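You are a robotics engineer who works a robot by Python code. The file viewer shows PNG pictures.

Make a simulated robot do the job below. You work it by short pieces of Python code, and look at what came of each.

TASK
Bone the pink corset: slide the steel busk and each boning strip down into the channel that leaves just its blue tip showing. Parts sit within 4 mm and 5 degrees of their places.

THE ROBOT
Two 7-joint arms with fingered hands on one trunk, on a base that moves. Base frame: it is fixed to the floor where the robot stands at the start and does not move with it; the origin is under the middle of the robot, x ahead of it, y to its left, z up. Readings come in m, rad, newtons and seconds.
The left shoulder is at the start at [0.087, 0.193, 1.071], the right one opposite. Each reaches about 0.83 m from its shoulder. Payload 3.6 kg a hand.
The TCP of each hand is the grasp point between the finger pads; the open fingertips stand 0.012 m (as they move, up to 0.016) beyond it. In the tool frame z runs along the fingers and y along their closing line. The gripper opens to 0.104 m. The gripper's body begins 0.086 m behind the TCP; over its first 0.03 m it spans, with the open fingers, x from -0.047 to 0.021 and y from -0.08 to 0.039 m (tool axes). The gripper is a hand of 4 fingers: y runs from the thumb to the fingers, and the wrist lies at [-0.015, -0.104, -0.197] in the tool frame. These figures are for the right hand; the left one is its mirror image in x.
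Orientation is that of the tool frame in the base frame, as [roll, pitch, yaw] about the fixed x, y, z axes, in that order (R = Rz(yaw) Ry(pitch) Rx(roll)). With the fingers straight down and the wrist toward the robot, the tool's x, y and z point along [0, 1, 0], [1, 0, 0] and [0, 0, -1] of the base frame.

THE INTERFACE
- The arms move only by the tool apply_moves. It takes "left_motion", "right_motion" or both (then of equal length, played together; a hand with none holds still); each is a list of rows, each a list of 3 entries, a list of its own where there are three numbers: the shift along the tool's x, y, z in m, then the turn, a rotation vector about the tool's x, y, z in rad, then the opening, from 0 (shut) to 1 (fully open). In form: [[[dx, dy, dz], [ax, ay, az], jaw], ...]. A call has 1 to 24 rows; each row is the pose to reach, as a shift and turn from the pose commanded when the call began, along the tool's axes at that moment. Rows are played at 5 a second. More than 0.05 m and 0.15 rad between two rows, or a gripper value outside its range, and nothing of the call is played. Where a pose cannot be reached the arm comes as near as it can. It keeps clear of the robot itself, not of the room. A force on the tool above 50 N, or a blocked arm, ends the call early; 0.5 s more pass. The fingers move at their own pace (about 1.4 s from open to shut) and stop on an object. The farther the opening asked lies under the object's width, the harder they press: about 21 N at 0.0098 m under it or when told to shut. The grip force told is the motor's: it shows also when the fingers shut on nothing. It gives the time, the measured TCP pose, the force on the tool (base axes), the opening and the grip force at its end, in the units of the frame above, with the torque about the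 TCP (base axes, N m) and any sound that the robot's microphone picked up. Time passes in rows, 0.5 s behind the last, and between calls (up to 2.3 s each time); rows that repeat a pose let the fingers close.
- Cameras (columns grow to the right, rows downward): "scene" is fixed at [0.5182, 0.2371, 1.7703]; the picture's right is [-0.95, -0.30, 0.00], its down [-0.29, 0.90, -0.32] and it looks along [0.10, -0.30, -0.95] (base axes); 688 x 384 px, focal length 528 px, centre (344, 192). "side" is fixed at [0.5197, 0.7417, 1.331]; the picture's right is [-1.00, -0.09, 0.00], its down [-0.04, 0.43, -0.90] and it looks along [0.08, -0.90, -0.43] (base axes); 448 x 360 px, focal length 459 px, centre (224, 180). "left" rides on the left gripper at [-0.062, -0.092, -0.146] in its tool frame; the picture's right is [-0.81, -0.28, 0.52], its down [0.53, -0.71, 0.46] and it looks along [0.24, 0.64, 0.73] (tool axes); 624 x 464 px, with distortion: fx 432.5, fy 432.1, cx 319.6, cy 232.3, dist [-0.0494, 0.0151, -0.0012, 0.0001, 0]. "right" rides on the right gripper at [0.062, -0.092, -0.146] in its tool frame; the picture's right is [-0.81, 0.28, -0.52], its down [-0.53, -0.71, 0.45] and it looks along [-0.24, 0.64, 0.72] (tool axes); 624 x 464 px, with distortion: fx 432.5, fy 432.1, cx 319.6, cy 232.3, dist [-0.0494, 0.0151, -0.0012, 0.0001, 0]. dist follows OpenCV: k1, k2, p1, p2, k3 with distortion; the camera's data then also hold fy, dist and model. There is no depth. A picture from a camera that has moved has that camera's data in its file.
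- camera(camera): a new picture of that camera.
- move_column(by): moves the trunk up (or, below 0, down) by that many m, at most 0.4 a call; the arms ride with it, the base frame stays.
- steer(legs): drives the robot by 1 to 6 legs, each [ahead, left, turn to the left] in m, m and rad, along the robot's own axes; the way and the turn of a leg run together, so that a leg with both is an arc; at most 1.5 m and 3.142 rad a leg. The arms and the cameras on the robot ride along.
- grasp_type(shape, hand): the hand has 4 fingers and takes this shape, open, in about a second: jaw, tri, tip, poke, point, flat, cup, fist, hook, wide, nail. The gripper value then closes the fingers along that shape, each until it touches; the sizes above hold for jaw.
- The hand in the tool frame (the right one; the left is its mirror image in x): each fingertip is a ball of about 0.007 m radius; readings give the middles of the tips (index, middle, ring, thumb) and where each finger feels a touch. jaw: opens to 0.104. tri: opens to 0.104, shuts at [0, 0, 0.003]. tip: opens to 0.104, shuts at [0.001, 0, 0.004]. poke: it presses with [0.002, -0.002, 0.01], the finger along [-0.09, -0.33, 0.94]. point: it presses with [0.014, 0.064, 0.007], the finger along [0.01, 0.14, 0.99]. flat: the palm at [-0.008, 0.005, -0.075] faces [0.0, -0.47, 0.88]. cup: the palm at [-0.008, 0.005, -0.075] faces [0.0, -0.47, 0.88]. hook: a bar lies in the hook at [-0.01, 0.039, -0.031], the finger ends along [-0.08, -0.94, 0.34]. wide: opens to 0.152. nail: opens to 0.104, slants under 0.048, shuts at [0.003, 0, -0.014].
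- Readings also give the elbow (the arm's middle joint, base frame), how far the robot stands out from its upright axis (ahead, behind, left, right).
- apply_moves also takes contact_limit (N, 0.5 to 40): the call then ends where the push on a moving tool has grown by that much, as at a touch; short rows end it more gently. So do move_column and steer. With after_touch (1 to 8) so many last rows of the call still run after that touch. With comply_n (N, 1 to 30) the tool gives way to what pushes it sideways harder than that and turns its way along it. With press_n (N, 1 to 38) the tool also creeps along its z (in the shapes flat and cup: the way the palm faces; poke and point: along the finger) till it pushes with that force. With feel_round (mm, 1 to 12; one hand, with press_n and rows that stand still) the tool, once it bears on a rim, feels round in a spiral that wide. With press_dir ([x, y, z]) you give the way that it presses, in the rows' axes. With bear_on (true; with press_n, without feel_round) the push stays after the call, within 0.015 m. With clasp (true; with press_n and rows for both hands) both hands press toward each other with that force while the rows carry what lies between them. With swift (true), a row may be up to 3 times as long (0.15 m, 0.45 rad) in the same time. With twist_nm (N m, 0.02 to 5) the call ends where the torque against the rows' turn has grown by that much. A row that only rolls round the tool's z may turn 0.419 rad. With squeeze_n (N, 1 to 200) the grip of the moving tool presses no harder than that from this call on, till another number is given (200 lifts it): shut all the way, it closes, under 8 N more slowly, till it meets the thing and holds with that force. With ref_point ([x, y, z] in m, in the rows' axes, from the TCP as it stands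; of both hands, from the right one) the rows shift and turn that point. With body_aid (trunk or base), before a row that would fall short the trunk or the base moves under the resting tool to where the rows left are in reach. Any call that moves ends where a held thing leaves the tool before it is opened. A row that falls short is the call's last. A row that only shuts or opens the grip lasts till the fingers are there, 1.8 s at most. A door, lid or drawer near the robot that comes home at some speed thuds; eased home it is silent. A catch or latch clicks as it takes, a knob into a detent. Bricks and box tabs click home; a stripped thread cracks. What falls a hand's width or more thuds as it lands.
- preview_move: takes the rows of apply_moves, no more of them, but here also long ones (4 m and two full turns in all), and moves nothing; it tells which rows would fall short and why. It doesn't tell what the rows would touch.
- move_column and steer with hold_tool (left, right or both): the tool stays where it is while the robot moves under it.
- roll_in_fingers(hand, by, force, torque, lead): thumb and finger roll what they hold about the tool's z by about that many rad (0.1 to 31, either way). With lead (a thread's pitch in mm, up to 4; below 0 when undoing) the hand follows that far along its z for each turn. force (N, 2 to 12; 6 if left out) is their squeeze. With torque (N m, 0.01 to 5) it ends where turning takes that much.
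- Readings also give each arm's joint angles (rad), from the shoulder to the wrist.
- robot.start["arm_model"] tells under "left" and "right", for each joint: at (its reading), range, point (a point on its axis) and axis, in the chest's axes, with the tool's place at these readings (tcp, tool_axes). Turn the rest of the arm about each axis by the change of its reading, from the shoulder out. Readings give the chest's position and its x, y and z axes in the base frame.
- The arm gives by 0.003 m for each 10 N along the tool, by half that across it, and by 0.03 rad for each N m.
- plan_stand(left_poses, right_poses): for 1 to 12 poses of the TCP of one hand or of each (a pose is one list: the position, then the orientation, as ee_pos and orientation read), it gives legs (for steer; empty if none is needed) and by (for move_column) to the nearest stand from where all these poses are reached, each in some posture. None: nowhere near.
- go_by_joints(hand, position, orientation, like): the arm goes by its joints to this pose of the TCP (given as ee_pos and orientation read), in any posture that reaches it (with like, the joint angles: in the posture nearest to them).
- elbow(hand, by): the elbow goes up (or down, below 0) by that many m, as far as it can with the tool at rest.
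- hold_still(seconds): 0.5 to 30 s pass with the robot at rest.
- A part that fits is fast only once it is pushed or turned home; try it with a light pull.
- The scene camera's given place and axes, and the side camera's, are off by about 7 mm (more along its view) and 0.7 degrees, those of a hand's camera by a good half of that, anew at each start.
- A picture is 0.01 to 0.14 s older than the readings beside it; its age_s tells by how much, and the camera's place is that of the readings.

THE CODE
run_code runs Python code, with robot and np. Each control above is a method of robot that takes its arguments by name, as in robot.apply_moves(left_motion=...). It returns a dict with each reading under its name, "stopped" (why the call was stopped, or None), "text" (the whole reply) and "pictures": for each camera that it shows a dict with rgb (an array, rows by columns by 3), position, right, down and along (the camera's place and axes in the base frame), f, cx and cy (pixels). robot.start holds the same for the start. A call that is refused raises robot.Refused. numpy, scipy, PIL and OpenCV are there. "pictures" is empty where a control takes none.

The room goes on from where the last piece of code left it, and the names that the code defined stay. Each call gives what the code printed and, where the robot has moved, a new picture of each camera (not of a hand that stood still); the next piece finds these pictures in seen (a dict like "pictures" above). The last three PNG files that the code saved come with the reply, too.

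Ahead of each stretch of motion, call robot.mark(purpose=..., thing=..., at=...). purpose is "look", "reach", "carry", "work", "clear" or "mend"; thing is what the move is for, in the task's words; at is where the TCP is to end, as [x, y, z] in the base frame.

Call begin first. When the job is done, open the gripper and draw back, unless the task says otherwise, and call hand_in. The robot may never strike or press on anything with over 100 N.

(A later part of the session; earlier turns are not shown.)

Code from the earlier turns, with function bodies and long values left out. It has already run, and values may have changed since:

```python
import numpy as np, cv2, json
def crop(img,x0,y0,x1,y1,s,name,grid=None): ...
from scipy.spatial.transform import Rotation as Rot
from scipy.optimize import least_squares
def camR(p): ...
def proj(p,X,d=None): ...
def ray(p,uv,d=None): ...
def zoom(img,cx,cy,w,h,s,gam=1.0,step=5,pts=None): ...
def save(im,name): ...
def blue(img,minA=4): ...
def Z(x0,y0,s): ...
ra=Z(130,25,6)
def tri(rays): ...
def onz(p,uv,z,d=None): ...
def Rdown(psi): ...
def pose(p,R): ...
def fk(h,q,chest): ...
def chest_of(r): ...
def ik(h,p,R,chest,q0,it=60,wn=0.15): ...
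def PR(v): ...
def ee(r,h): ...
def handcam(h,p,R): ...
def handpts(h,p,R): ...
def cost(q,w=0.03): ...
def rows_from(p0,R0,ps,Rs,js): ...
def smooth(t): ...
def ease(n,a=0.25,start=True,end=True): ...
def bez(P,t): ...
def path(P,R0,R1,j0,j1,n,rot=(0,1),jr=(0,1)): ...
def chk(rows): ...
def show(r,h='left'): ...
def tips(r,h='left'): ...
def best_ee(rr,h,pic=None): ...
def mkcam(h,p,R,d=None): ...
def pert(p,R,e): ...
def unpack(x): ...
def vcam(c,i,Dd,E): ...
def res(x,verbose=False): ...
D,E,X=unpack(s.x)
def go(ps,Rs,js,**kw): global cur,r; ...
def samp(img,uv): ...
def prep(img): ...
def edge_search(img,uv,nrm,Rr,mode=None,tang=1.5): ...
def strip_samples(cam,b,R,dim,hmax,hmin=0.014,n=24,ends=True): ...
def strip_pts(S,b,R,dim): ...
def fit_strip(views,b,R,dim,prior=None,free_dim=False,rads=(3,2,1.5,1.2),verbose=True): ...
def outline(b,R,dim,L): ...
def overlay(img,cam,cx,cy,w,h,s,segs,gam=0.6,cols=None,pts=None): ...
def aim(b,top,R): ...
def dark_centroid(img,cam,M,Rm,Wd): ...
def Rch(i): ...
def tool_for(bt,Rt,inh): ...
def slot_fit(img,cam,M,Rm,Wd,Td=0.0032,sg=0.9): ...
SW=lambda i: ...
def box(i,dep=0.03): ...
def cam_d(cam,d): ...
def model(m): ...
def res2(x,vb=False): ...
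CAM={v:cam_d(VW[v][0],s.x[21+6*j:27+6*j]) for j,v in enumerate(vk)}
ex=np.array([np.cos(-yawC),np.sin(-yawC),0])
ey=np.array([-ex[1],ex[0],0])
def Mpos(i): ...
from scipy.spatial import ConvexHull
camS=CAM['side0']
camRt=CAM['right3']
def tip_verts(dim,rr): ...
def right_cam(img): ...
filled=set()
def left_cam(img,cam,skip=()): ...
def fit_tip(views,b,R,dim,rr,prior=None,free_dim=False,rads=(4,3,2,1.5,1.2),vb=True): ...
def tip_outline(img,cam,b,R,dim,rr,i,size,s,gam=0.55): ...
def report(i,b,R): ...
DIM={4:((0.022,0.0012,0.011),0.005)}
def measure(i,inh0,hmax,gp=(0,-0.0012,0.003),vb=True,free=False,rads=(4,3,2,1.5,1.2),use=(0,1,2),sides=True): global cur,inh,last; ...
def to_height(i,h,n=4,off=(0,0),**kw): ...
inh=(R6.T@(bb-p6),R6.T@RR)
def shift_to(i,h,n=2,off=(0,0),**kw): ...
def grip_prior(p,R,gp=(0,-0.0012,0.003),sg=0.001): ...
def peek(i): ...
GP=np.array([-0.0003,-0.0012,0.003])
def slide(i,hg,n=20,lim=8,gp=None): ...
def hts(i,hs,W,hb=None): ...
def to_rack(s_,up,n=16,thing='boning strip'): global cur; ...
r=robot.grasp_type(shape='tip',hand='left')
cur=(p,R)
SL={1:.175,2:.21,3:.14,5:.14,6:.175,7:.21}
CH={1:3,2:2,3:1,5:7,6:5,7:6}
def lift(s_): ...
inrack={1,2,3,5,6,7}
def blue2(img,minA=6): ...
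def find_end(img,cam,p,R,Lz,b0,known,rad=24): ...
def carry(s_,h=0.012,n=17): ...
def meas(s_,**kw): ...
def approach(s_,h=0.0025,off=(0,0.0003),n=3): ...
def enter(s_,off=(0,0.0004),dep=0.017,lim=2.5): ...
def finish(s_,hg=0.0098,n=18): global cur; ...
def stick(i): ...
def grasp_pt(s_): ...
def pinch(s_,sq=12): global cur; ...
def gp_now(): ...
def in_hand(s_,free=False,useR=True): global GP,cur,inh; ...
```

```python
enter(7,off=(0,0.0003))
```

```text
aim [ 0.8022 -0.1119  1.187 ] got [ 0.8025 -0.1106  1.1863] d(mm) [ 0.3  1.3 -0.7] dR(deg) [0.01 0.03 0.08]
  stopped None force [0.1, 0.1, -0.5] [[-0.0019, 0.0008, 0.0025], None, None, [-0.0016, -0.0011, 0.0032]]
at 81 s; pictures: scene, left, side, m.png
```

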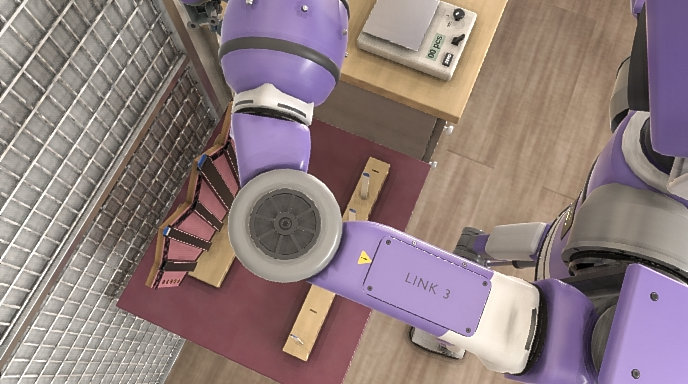

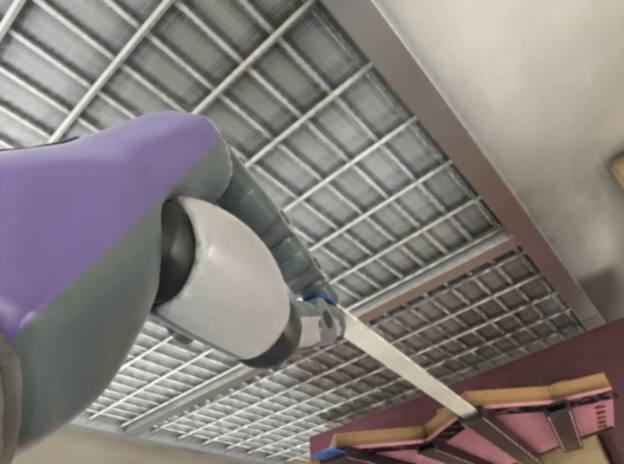

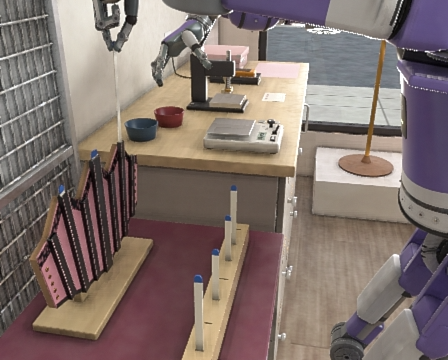

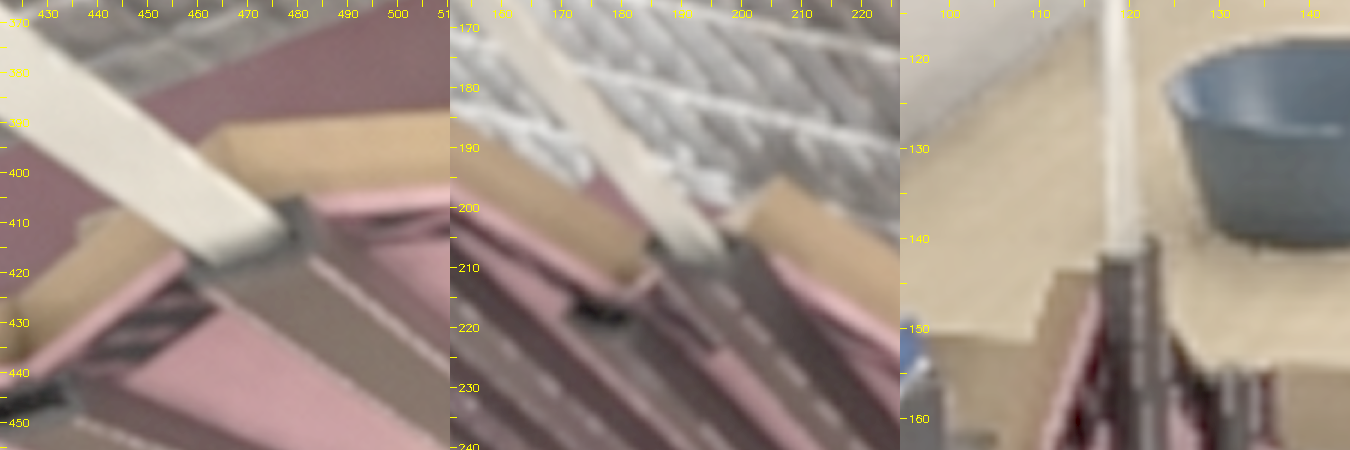

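```python
def finish(s_,hg=0.0098,n=18):
    global cur
    i=CH[s_]; cur=best_ee(r,'left',robot.camera(camera='left')['pictures']['left'])
    z=inh[1][:,2]; gp=inh[0]+z*(0.003-inh[0][2])/z[2]; print('  axis at grip',np.round(gp*1000,1),'GP',GP)
    slide(i,hg,n=n,lim=6,gp=gp); print('  stopped',r['stopped'],'force',r['left_wrist_force'],r['left_touch'])
    if r['stopped'] is None:
        robot.mark(purpose='clear',thing='boning strip',at=cur[0].tolist())
        go([cur[0]],[cur[1]],[0.25]); print('  width',r['left_width'],[l for l in r['text'].split('\n') if 'sound' in l or 'hear' in l])
    peek(i)
finish(7); stick(6)
```

```text
axis at grip [-2.3  0.2  3. ] GP [-0.0008 -0.0002  0.003 ]
aim [ 0.803  -0.0939  1.0167] got [ 0.8029 -0.0949  1.0185] d(mm) [-0.1 -1.1  1.7] dR(deg) [-0.   -0.08 -0.05]
  stopped None force [0.7, 0.3, -0.6] [[-0.0023, 0.0006, 0.0035], None, None, [-0.0018, -0.0006, 0.0039]]
aim [ 0.803  -0.0939  1.0167] got [ 0.8029 -0.0946  1.0185] d(mm) [-0.  -0.7  1.7] dR(deg) [-0.01  0.01 -0.01]
  width 0.0264 []
   right cam shift px [-0.31  0.38] cc 0.89
   fit rms px [0.29, 0.16] weights [22.3, 11.0]
  channel 6 top stands out [-0.8  0.6 14.7]
at 90 s; pictures: scene, left, side, m.png
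```

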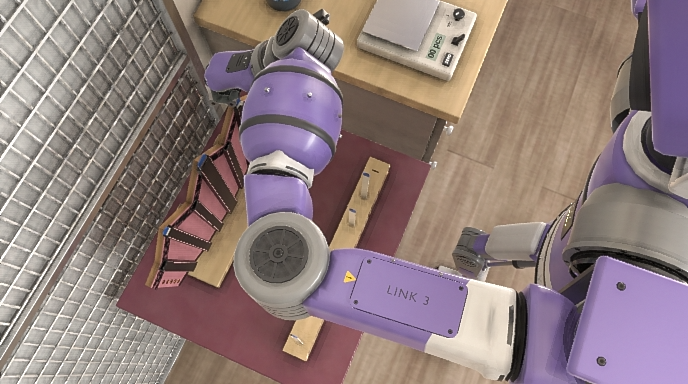

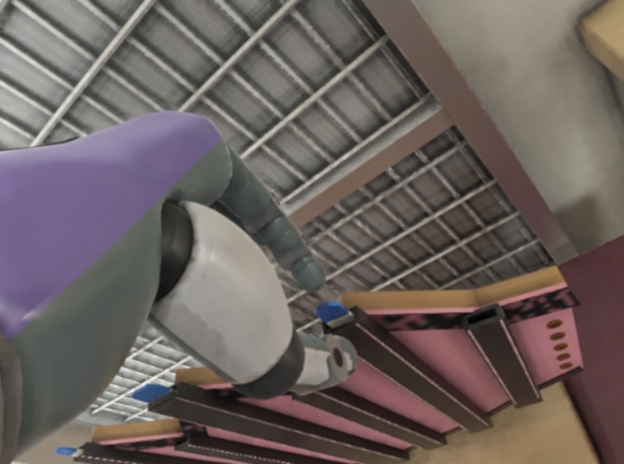

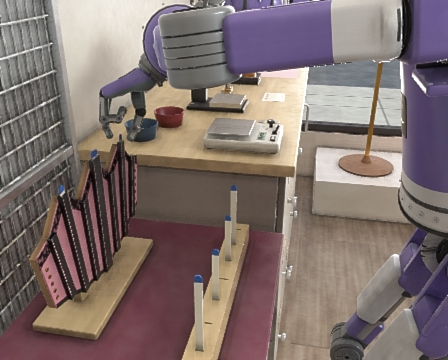

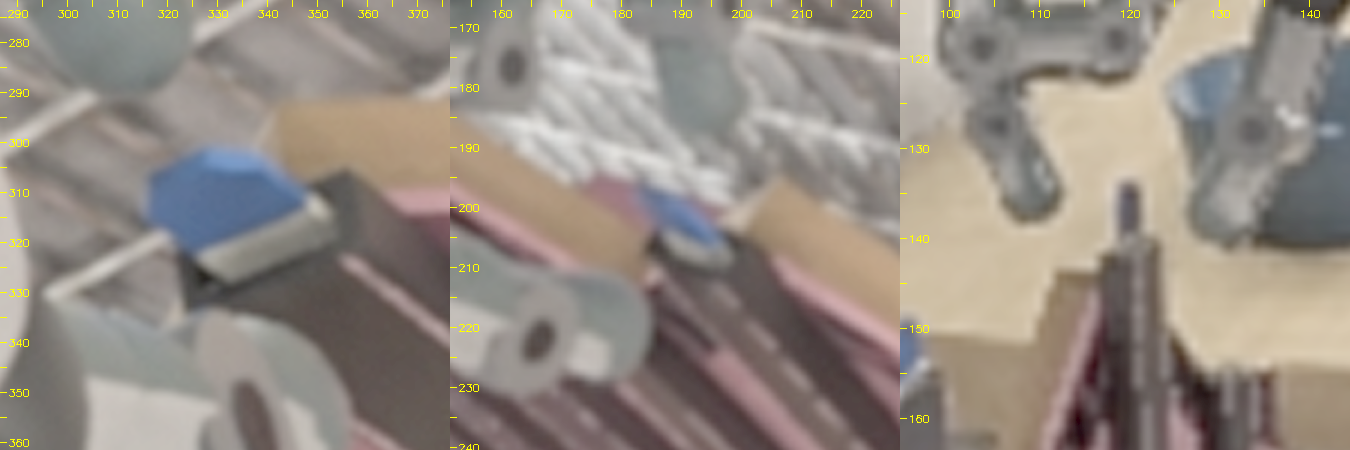

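```python
filled.add(6)
pics={c:robot.camera(camera=c)['pictures'][c] for c in ('left','right','side')}
p,R=best_ee(r,'left',pics['left']); print(r['left_fingertips'])
sg=[p+np.array([[x,-.02,z],[x,.045,z]])@R.T for x in (0.009,0.026) for z in (-0.02,)]
cols=[(0,255,0),(255,0,0)]
save(np.hstack([overlay(pics['side']['rgb'],camS,120,115,70,70,9,sg,.7,cols),overlay(pics['right']['rgb'],camRt,150,170,126,126,5,sg,.7,cols)]),'a.png')
# board's top edge beside channel 5, from the first right-hand picture
c0=CAM['right0']
def onplane(cam,uv,off):
    c,v=ray(cam,uv); t=((Mpos(4)+ex*off-c)@ex)/(v@ex); q=c+t*v-Mpos(4); return np.round([q@ey*1000,q[2]*1000],1)
for uv in (ra(618,232),ra(530,0),ra(880,275)): print(onplane(c0,uv,0.006))
```

```text
[[-0.0008, 0.0196, 0.0037], [0.0086, -0.0042, -0.0481], [0.0249, -0.0071, -0.0555], [-0.0003, -0.0207, 0.0032]]
[-57.  -54.6]
[-23.5 -25.4]
[-104.4  -23.9]
at 90 s; pictures: a.png
```

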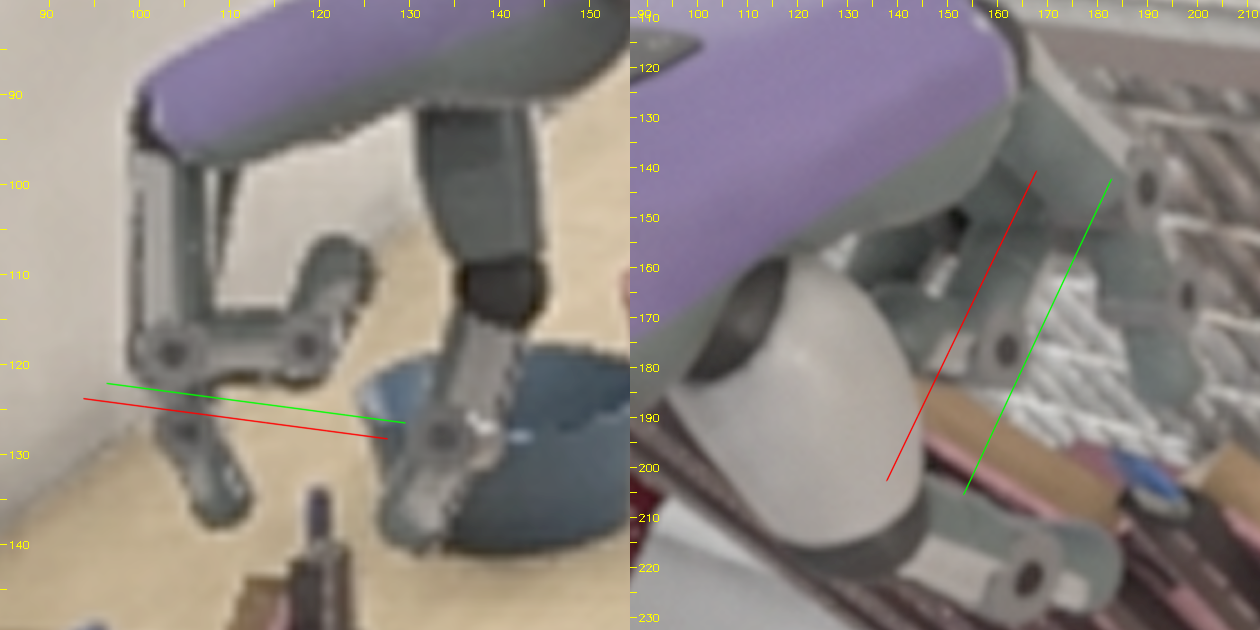

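```python
to_rack(6,-Rch(6)[:,2],n=18); pinch(6)
```

```text
(np.float64(0.021), np.float64(0.116))
every row is in reach
aim [ 0.5751 -0.0783  0.9548] got [ 0.5765 -0.0795  0.9533] d(mm) [ 1.3 -1.1 -1.5] dR(deg) [-0.06  0.06  0.21]
t 93.9 stopped None
   left_ee_pos [0.5763, -0.0796, 0.9526]
   left_orientation [3.14, 0.001, -0.095]
   left_wrist_force [0.1, -0.8, -0.6]
   left_moment [0.02, -0.03, 0.03]
   left_width 0.031
   left_grip_force 0.0
   left_shape tip
   left_fingertips [[-0.0003, 0.0226, 0.0038], [0.0088, -0.0033, -0.0466], [0.0249, -0.0071, -0.0555], [-0.0004, -0.023, 0.0036]]
   left_joint angles [1.649, 0.674, -1.782, 2.059, 1.4, -0.716, -0.197]
   left_elbow [0.5631, 0.3007, 1.2207]
tip seen off by (mm, across rack / along rack) [-1.1 -0.8]
aim [ 0.5747 -0.0782  0.9198] got [ 0.5738 -0.0782  0.9197] d(mm) [-1.   0.  -0.1] dR(deg) [-0.11  0.02  0.21]
t 96.0 stopped None
   left_ee_pos [0.5737, -0.0778, 0.9192]
   left_orientation [3.14, 0.001, -0.095]
   left_wrist_force [0.0, -0.7, 0.5]
   left_moment [0.0, 0.0, -0.02]
   left_width 0.0
   left_grip_force 12.3
   left_shape tip
   left_fingertips [[-0.002, 0.0049, 0.0045], [0.0088, -0.0033, -0.0466], [0.0251, -0.007, -0.055], [0.0007, -0.0089, 0.0034]]
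   left_touch [[-0.0007, -0.0005, 0.0041], None, None, [0.0004, -0.0017, 0.0024]]
   left_joint angles [1.576, 0.661, -1.808, 2.016, 1.33, -0.672, -0.211]
   left_elbow [0.5593, 0.2998, 1.2007]
at 96 s; pictures: scene, left, side, a.png
```

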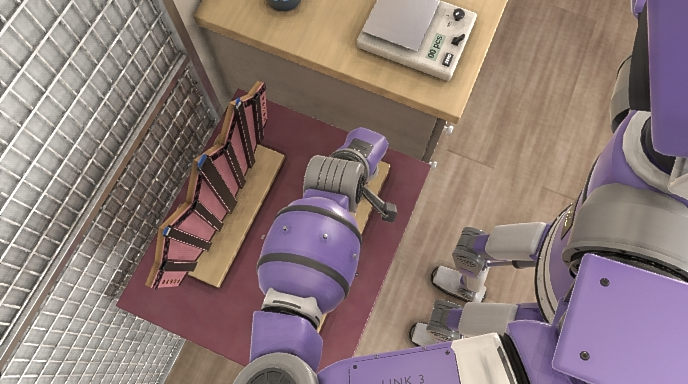

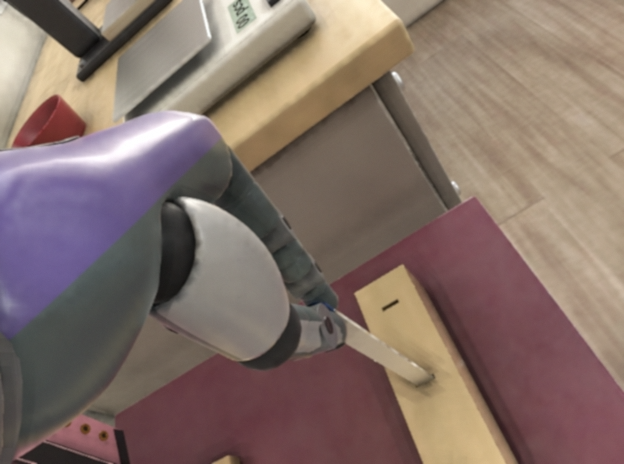

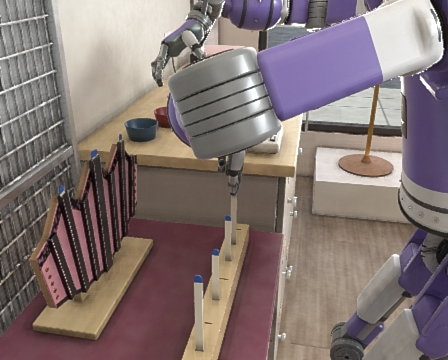

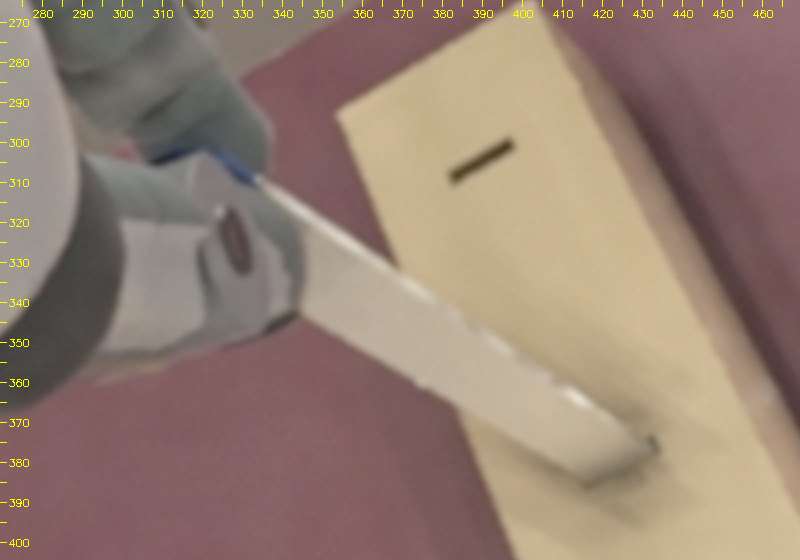

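```python
lift(6); in_hand(6); inrack.discard(6)
```

```text
aim [ 0.5747 -0.0782  0.9798] got [ 0.574  -0.0784  0.98  ] d(mm) [-0.7 -0.2  0.2] dR(deg) [-0.12 -0.1   0.3 ]
t 97.6 stopped None
   left_ee_pos [0.5735, -0.0785, 0.9801]
   left_orientation [3.14, -0.003, -0.092]
   left_wrist_force [-0.7, -0.2, -0.3]
   left_moment [0.0, -0.02, -0.01]
   left_width 0.0
   left_grip_force 12.4
   left_shape tip
   left_fingertips [[-0.0037, 0.0035, 0.0041], [0.0083, -0.0028, -0.0578], [0.0265, -0.0057, -0.0659], [0.0002, -0.007, 0.0026]]
   left_touch [[-0.0022, 0.0003, 0.0042], None, None, [-0.0013, -0.0024, 0.0033]]
   left_joint angles [1.698, 0.691, -1.756, 2.103, 1.44, -0.75, -0.175]
   left_elbow [0.5646, 0.3074, 1.2353]
  blob [449.4 413.9] score 8 expected [444.1 399.4]
   right cam shift px [-0.24 -0.04] cc 0.997
   fit rms px [0.5, 0.13] weights [29.7, 22.4]
  in hand [  1.2 -20.5 166.2] [ 6.62 -0.1  16.92] [0.0123 0.001  0.01  ] GP [-0.0012 -0.0014  0.003 ]
at 98 s; pictures: scene, left, side, m.png
```

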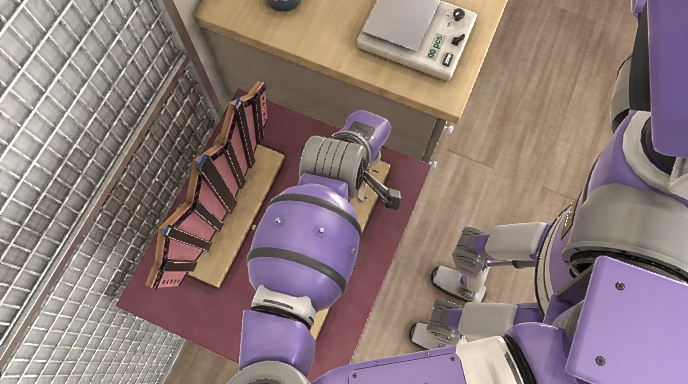

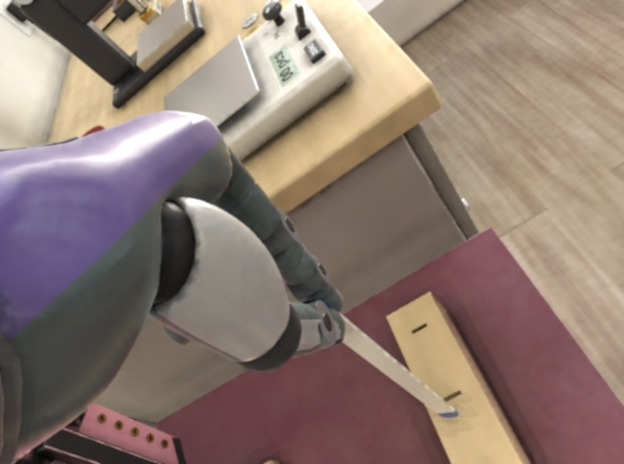

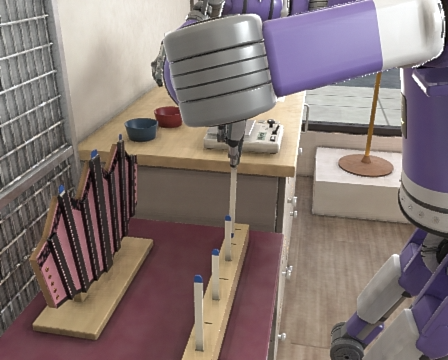

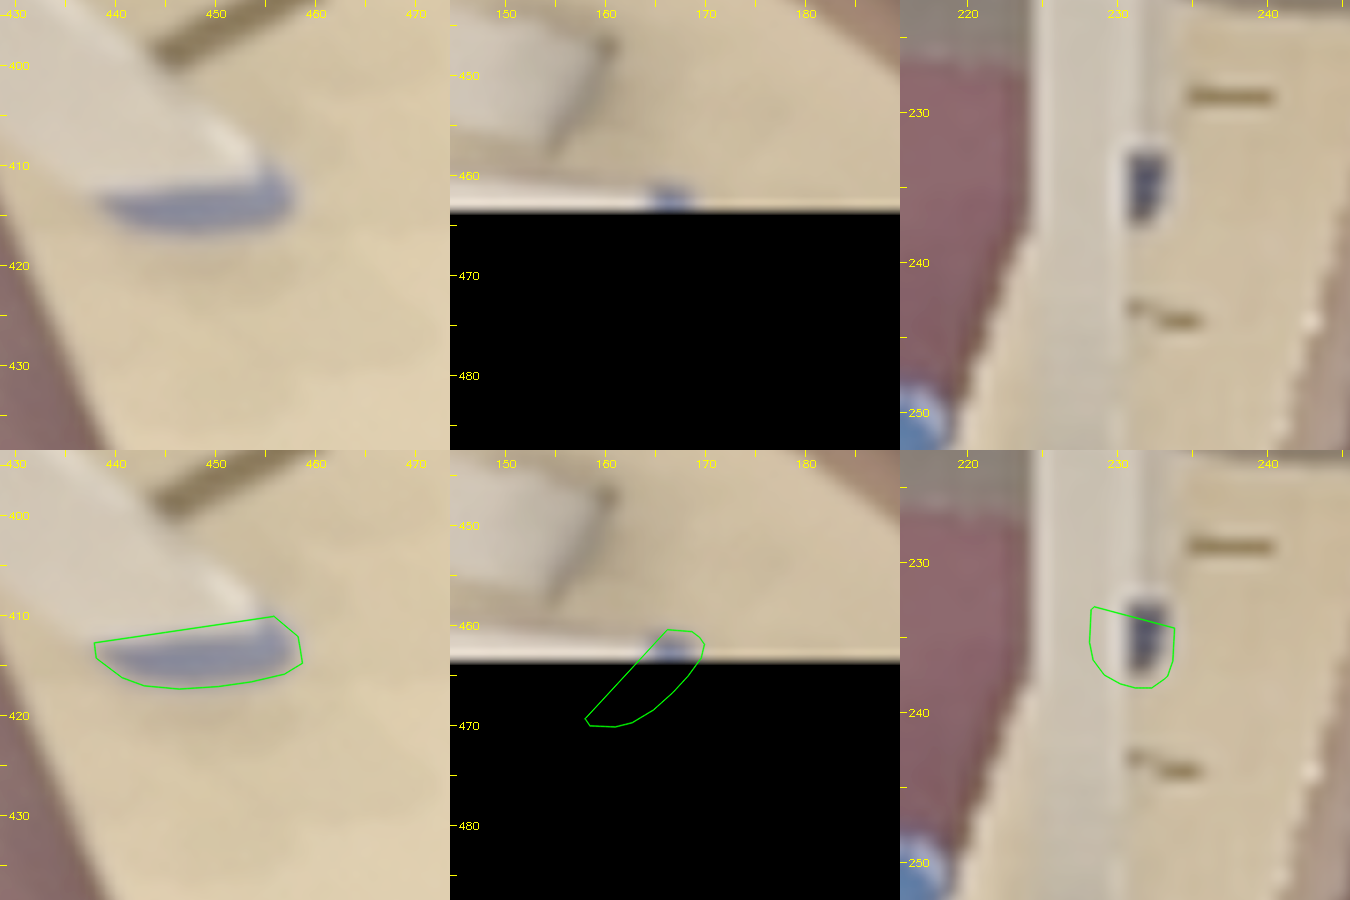

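```python
carry(6,h=0.007,n=22); meas(6)
```

```text
end path (ahead of slot, side, height mm) [[-59.0, -5.0, 5.0], [-41.0, -3.0, 8.0], [-26.0, -2.0, 9.0], [-15.0, -1.0, 9.0], [-7.0, -0.0, 8.0], [-2.0, -0.0, 7.0], [-0.0, -0.0, 7.0]]
(np.float64(0.0191), np.float64(0.129))
every row is in reach
aim [ 0.8098 -0.0428  1.1367] got [ 0.811  -0.045   1.1363] d(mm) [ 1.1 -2.2 -0.4] dR(deg) [ 0.35 -0.04 -0.28]
t 102.5 stopped None
   left_ee_pos [0.811, -0.0446, 1.1356]
   left_orientation [3.012, -0.041, 1.763]
   left_wrist_force [0.4, -0.9, -0.5]
   left_moment [-0.02, 0.02, 0.02]
   left_width 0.0
   left_grip_force 12.1
   left_shape tip
   left_fingertips [[-0.0037, 0.0035, 0.0041], [0.0083, -0.0028, -0.0578], [0.0256, -0.0044, -0.0658], [-0.0015, -0.0066, 0.0032]]
   left_touch [[-0.0026, 0.0004, 0.005], None, None, [-0.0031, -0.0017, 0.0031]]
   left_joint angles [1.957, 0.38, -1.59, 1.653, 0.902, -1.606, 1.527]
   left_elbow [0.5975, 0.2136, 1.3106]
  blob [454.2 420.6] score 76 expected [449.7 415.1]
   left cam: slots [] stitch n 82 med 0.19
   right cam shift px [-0.31 -0.23] cc 0.998
   fit rms px [0.32, 0.58, 0.16, 0.18] weights [23.3, 16.6, 7.0, 24.0]
  END vs slot 5: width -2.93 thick -2.17 height 7.30 mm; angles [ 1.49 -0.15 -6.94]
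  END vs slot 5: width -3.43 thick -2.62 height 8.82 mm; angles [ 1.66 -0.33 -7.07]
  END vs slot 5: width -2.90 thick -1.93 height 6.90 mm; angles [ 1.39 -0.18 -7.07]
  in hand [  0.1 -24.7 165.9] [8.21 0.04 9.69] [0.0123 0.001  0.01  ]
at 102 s; pictures: scene, left, side, m.png
```

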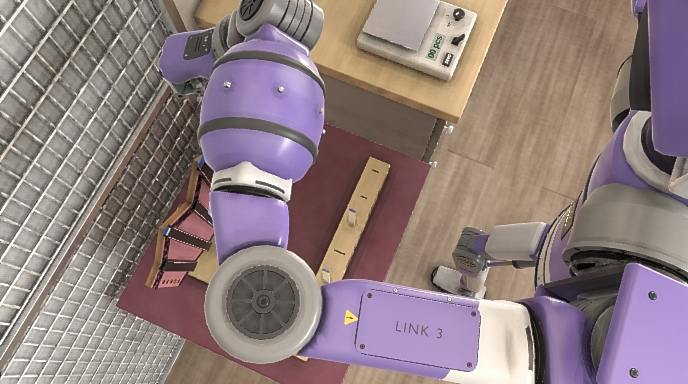

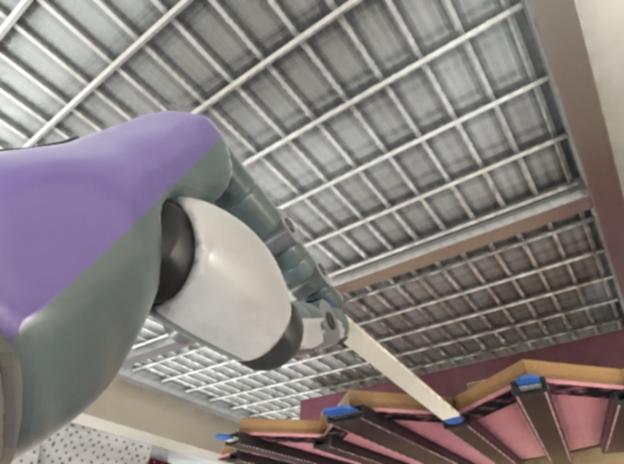

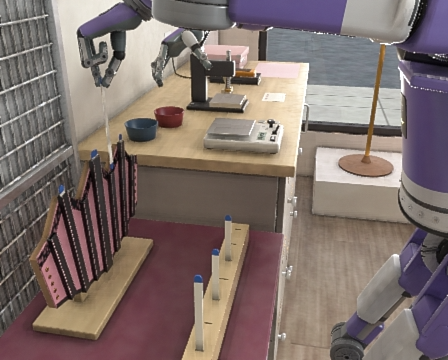

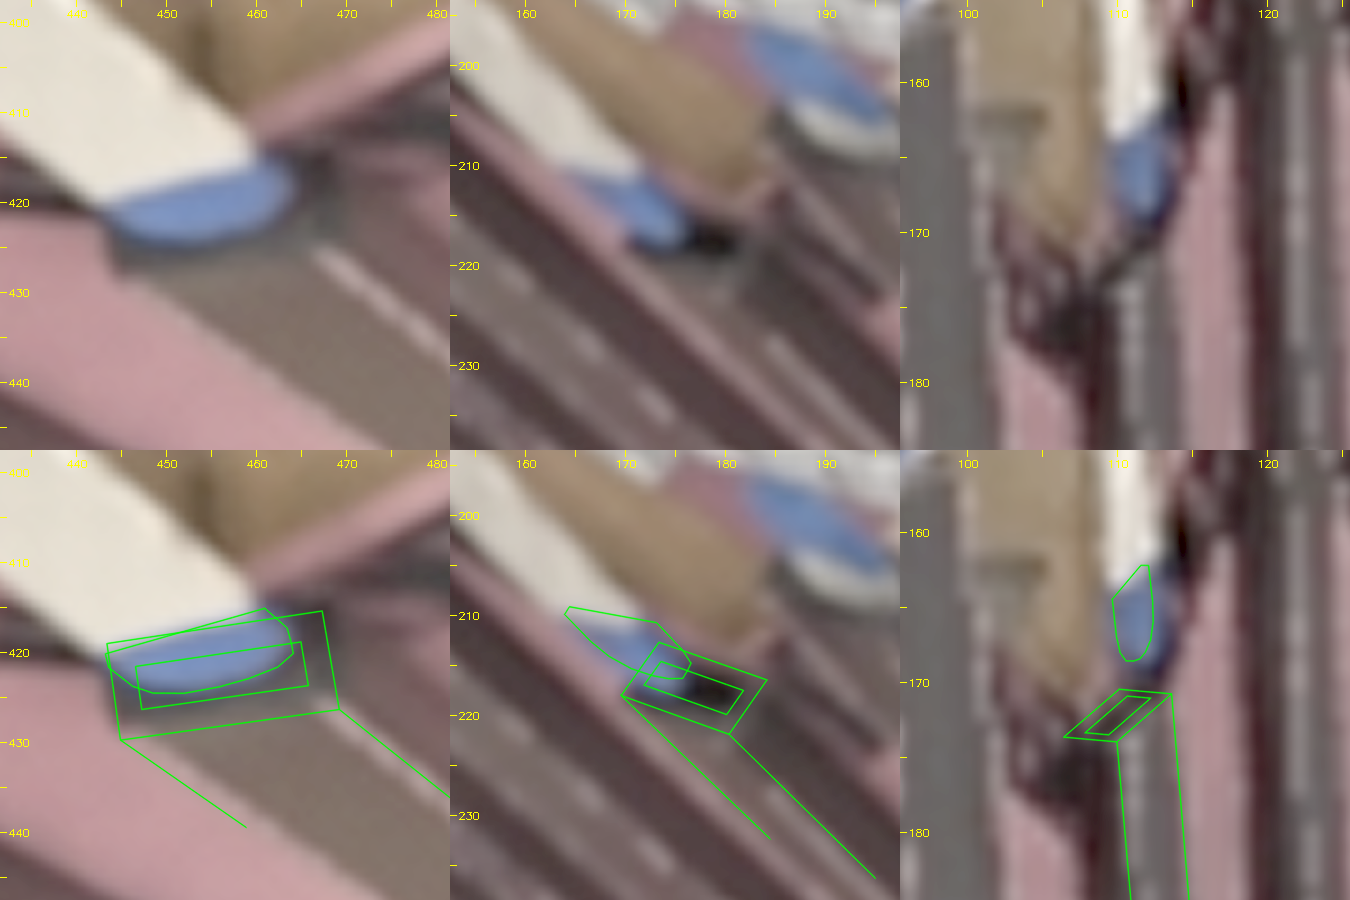

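```python
import re,inspect
def tip_edges(cam,b,R,dim,rr):
    Vt=tip_verts(dim,rr); uv=proj(cam,b+Vt@R.T); hv=ConvexHull(uv).vertices; c=R.T@(cam['position']-b)
    E_=[(a,c_) for a,c_ in zip(hv,np.roll(hv,-1)) if not(a<4 and c_<4)]
    k=1 if c[1]>0 else 0; E_.append((k,2+k))
    if abs(c[0])>dim[0]/2: E_.append((2,3) if c[0]>0 else (0,1))
    return uv,E_,uv[hv].mean(0)
def fit_tip(views,b,R,dim,rr,prior=None,free_dim=False,rads=(4,3,2,1.5,1.2),vb=True):
    dim=np.array(dim,float); dim0=dim.copy()
    for Rr in rads:
        ob=[];ob2=[]
        for cam,img,o in views:
            uv,E_,cen=tip_edges(cam,b,R,dim,rr); I=[];J=[];Tt=[]
            for a_,c_ in E_:
                ln=np.linalg.norm(uv[a_]-uv[c_]); k=max(1,int(round(ln/1.5)))
                for t in (np.arange(k)+.5)/k: I.append(a_);J.append(c_);Tt.append((t,min(1,ln/k/1.5)))
            I,J,Tt=np.array(I),np.array(J),np.array(Tt); t=Tt[:,:1]; p=uv[I]*(1-t)+uv[J]*t; tg=uv[J]-uv[I]; tg/=np.linalg.norm(tg,axis=1)[:,None]; nr=np.stack([tg[:,1],-tg[:,0]],1)
            sgn=np.sign(np.sum(nr*(p-cen),1)); top=(I<4)&(J<4); upv=proj(cam,b-R[:,2]*.03)[0]-proj(cam,b)[0]; sgn[top]=np.sign(nr[top]@upv); nr*=sgn[:,None]
            d,G=edge_search(img,p,nr,Rr*o.get('rs',1),mode=np.tile([0.8,0.0,-0.6],(len(p),1)),tang=0.4)
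            if top.any():
                d2,G2=edge_search(img,p[top],nr[top],Rr*o.get('rs',1),mode=np.tile([0.7,0.6,0.2],(top.sum(),1)),tang=0.4)
                if o.get('white',True): d[top],G[top]=d2,G2
            ob.append((cam,I,J,t,p+d[:,None]*nr,nr,np.clip((G-2)/8,0,1)*np.sqrt(Tt[:,1])*o.get('w',1)))
            if o.get('hmax'):
                S=strip_samples(cam,b,R,dim,o['hmax'],o.get('hmin',.016),n=20,ends=False)
                Xs,tg=strip_pts(S,b,R,dim); uv=proj(cam,Xs); t=proj(cam,Xs+1e-3*tg)-uv; t/=np.linalg.norm(t,axis=1)[:,None]; nr=np.stack([t[:,1],-t[:,0]],1)
                d,G=edge_search(img,uv,nr,Rr*o.get('rs',1),tang=1.5); ob2.append((cam,S,uv+d[:,None]*nr,nr,np.clip((G-3)/15,0,1)*o.get('w2',0.4)))
        def f(x,split=False):
            bb=b+x[:3]; RR=R@Rot.from_rotvec(x[3:6]).as_matrix(); dd=dim+x[6:9]; Vw=bb+tip_verts(dd,rr)@RR.T; o=[]
            lc_=views[0][0] if (len(views)>1 and views[0][2].get('hmax')) else None; sh=lambda cam:(ex*x[9] if cam is lc_ else 0)
            for cam,I,J,t,q,nr,w in ob:
                uv=proj(cam,Vw+sh(cam)); o.append(np.sum((uv[I]*(1-t)+uv[J]*t-q)*nr,1)*w/0.4)
            o+=[np.sum((proj(cam,strip_pts(S,bb,RR,dd)[0]+sh(cam))-q)*nr,1)*w/0.4 for cam,S,q,nr,w in ob2]
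            if split: return o
            o.append((dd-dim0)/(1e-3 if free_dim else 1e-6)); o.append(x[:6]/[.02,.02,.02,.2,.2,.2]); o.append(np.full(4,x[9]/0.0006))
            if prior is not None: o.append(prior(bb,RR))
            return np.concatenate(o)
        s=least_squares(f,np.zeros(10),loss='cauchy',f_scale=1.5,x_scale=[1e-3]*3+[1e-2]*3+[1e-3]*4)
        sp=f(s.x,True)
        b=b+s.x[:3]; R=R@Rot.from_rotvec(s.x[3:6]).as_matrix(); dim=dim+s.x[6:9]
    if vb: print('   fit rms px',[round(float(np.sqrt(np.mean(o**2))*0.4),2) for o in sp],'weights',[round(float(o[-1].sum()),1) for o in ob+ob2],'left shift mm',round(s.x[9]*1000,2))
    return b,R,dim
def tip_outline(img,cam,b,R,dim,rr,i,size,s,gam=0.55):
    c=proj(cam,(b+Mpos(i))/2)[0] if i else proj(cam,b)[0]
    Vw=b+tip_verts(dim,rr)@R.T; sg=[Vw[list(e)] for e in tip_edges(cam,b,R,dim,rr)[1]]+(box(i) if i else [])
    return np.vstack([zoom(img,c[0],c[1],size,size,s,gam),overlay(img,cam,c[0],c[1],size,size,s,sg,gam)])
DIM[0]=((0.012,0.002,0.0105),0.005)
measure(5,inh,SL[6]-0.05,gp=GP,rads=(3,2,1.5,1.2),free=True)
```

```text
left cam: slots [] stitch n 82 med 0.18
   right cam shift px [-0.3  -0.23] cc 0.998
   fit rms px [0.29, 0.33, 0.24, 0.14] weights [18.6, 19.6, 9.7, 10.8] left shift mm 0.62
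  END vs slot 5: width -2.23 thick -2.81 height 8.76 mm; angles [ 1.69 -0.02 -3.28]
  END vs slot 5: width -2.08 thick -2.74 height 8.67 mm; angles [ 1.68  0.05 -3.49]
  END vs slot 5: width -2.31 thick -2.55 height 8.70 mm; angles [ 1.63 -0.05 -3.58]
  in hand [  0.9 -24.9 164.4] [ 8.4  -0.02 13.35] [0.0124 0.002  0.0103]
at 102 s; pictures: m.png
```

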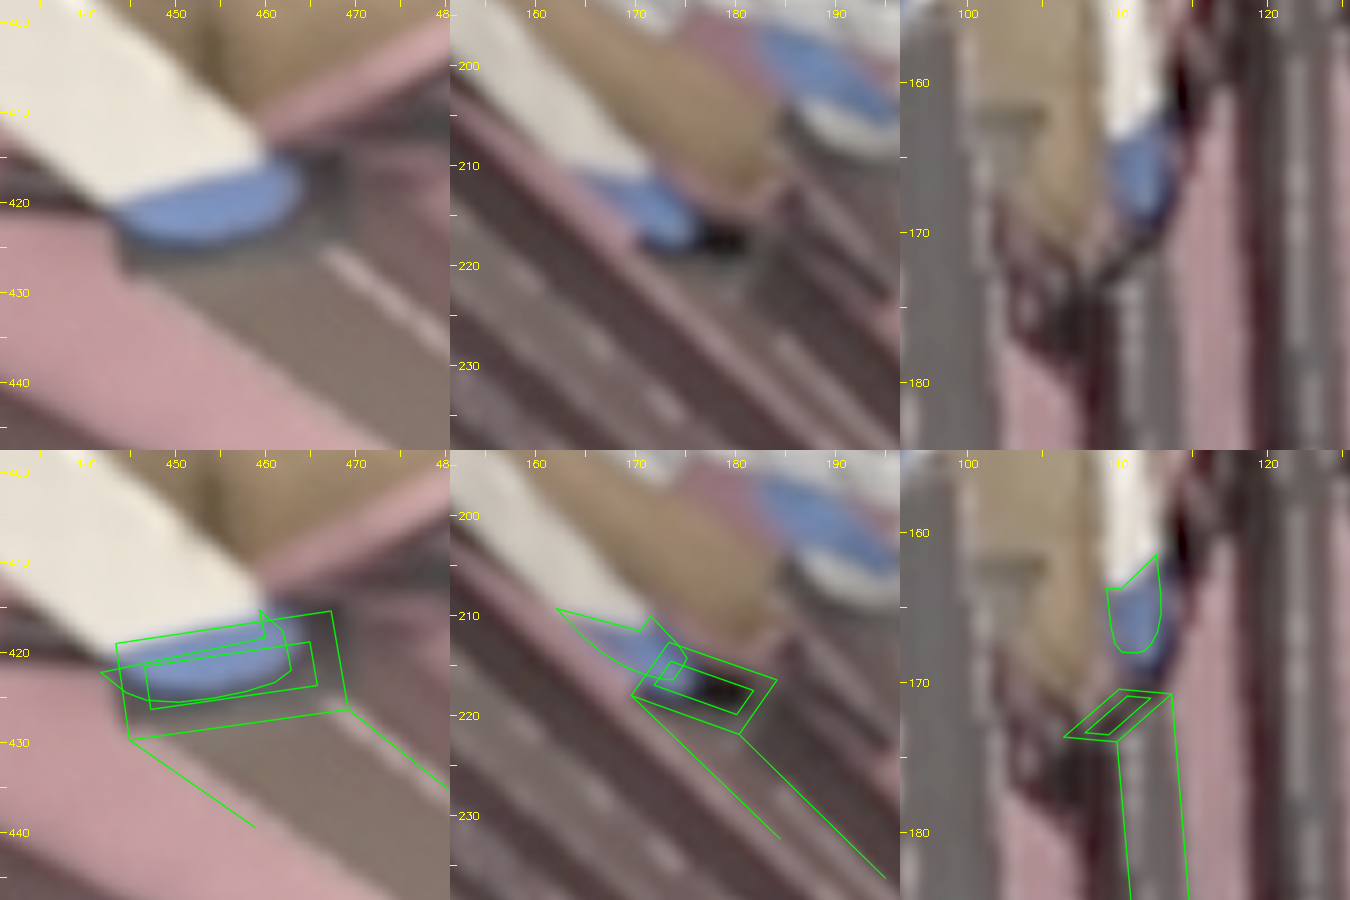

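```python
_es=edge_search
def edge_search(img,uv,nrm,Rr,mode=None,tang=1.5):
    if mode is not None and mode[0,2]<0:
        F=prep(img); out=samp(F,uv+nrm*(Rr+0.5))*0.5+samp(F,uv+nrm*(Rr+1.5))*0.5
        ins=np.array([45.,75,135])*np.ones_like(out); dark=out.max(1)<90
        mm=out-ins; mm/=np.linalg.norm(mm,axis=1)[:,None]
        mode=np.where(dark[:,None],mm,mode)
    return _es(img,uv,nrm,Rr,mode,tang)
DIM[0]=((0.012,0.002,0.0112),0.005)
measure(5,inh,SL[6]-0.05,gp=GP,rads=(2,1.5,1.2),free=True)
```

```text
left cam: slots [] stitch n 82 med 0.19
   right cam shift px [-0.3  -0.24] cc 0.998
   fit rms px [0.19, 0.28, 0.22, 0.11] weights [8.0, 21.1, 12.2, 7.6] left shift mm 0.32
  END vs slot 5: width -2.56 thick -2.90 height 7.60 mm; angles [ 1.7  -0.19 -2.71]
  END vs slot 5: width -2.47 thick -2.87 height 7.61 mm; angles [ 1.7  -0.19 -1.21]
  END vs slot 5: width -2.54 thick -2.40 height 7.75 mm; angles [ 1.49 -0.24  1.  ]
  in hand [  0.7 -25.2 165.6] [ 8.43 -0.22 13.91] [0.0128 0.0021 0.0118]
at 102 s; pictures: m.png
```

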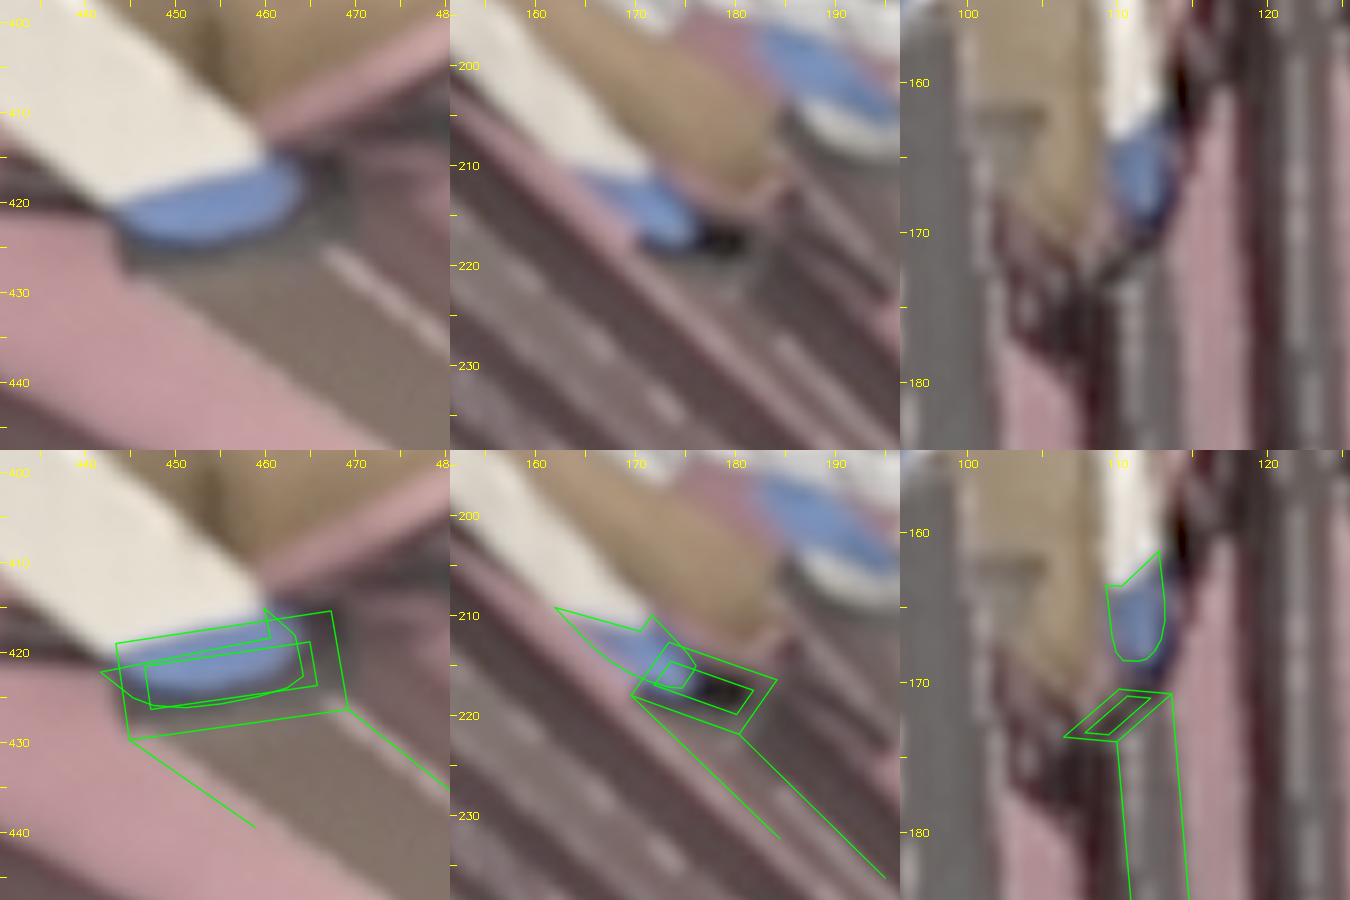

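```python
_ft=fit_tip
def fit_tip(views,b,R,dim,rr,prior=None,free_dim=False,rads=(4,3,2,1.5,1.2),vb=True):
    # slide the hand camera across the corset until its own fit agrees with the fixed views
    if len(views)==3:
        b1,R1,_=_ft(views,b,R,dim,rr,prior,False,(3,2),False)
        b2,R2,_=_ft(views[1:],b1,R1,dim,rr,lambda bb,RR:np.tile(np.r_[(bb-b1)@ey/.002,Rot.from_matrix(R1.T@RR).as_rotvec()/.05],20),False,(2,1.5),False)
        b3,R3,_=_ft(views[:1],b2,R2,dim,rr,lambda bb,RR:np.r_[prior(bb,RR),np.full(40,(bb-b2)[2]/.001)],False,(3,2,1.5),False)
        d=b2-b3; print('   fixed views minus hand view (mm): across %.2f along %.2f'%(d@ex*1000,d@ey*1000))
        views[0][0]['position']=views[0][0]['position']+ex*(d@ex)*0.8
        b,R=b2+ey*((b3-b2)@ey),R3; rads=(2,1.5,1.2)
    return _ft(views,b,R,dim,rr,prior,free_dim,rads,vb)
DIM[0]=((0.0122,0.002,0.0115),0.005)
shift_to(5,0.0025,off=(0,0.0001)); measure(5,inh,SL[6]-0.05,gp=GP)
```

```text
aim [ 0.8143 -0.0422  1.1321] got [ 0.8127 -0.0426  1.1309] d(mm) [-1.6 -0.4 -1.2] dR(deg) [-0.09  0.11 -0.  ]
   left cam: slots [] stitch n 71 med 0.12
   right cam shift px [-0.33  0.08] cc 0.996
   fixed views minus hand view (mm): across -2.05 along 0.09
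   fit rms px [0.18, 0.44, 0.28, 0.07] weights [34.3, 21.4, 12.9, 16.0] left shift mm 0.3
  END vs slot 5: width -2.95 thick -0.06 height 2.90 mm; angles [ 1.3  -0.99 -7.45]
  END vs slot 5: width -2.85 thick 0.07 height 2.59 mm; angles [ 1.26 -0.95 -7.24]
  END vs slot 5: width -2.98 thick -0.03 height 2.99 mm; angles [ 1.29 -0.99 -7.58]
  in hand [ -2.  -24.2 164.3] [ 8.07 -0.74  9.1 ] [0.0122 0.002  0.0115]
at 103 s; pictures: scene, left, side, m.png
```

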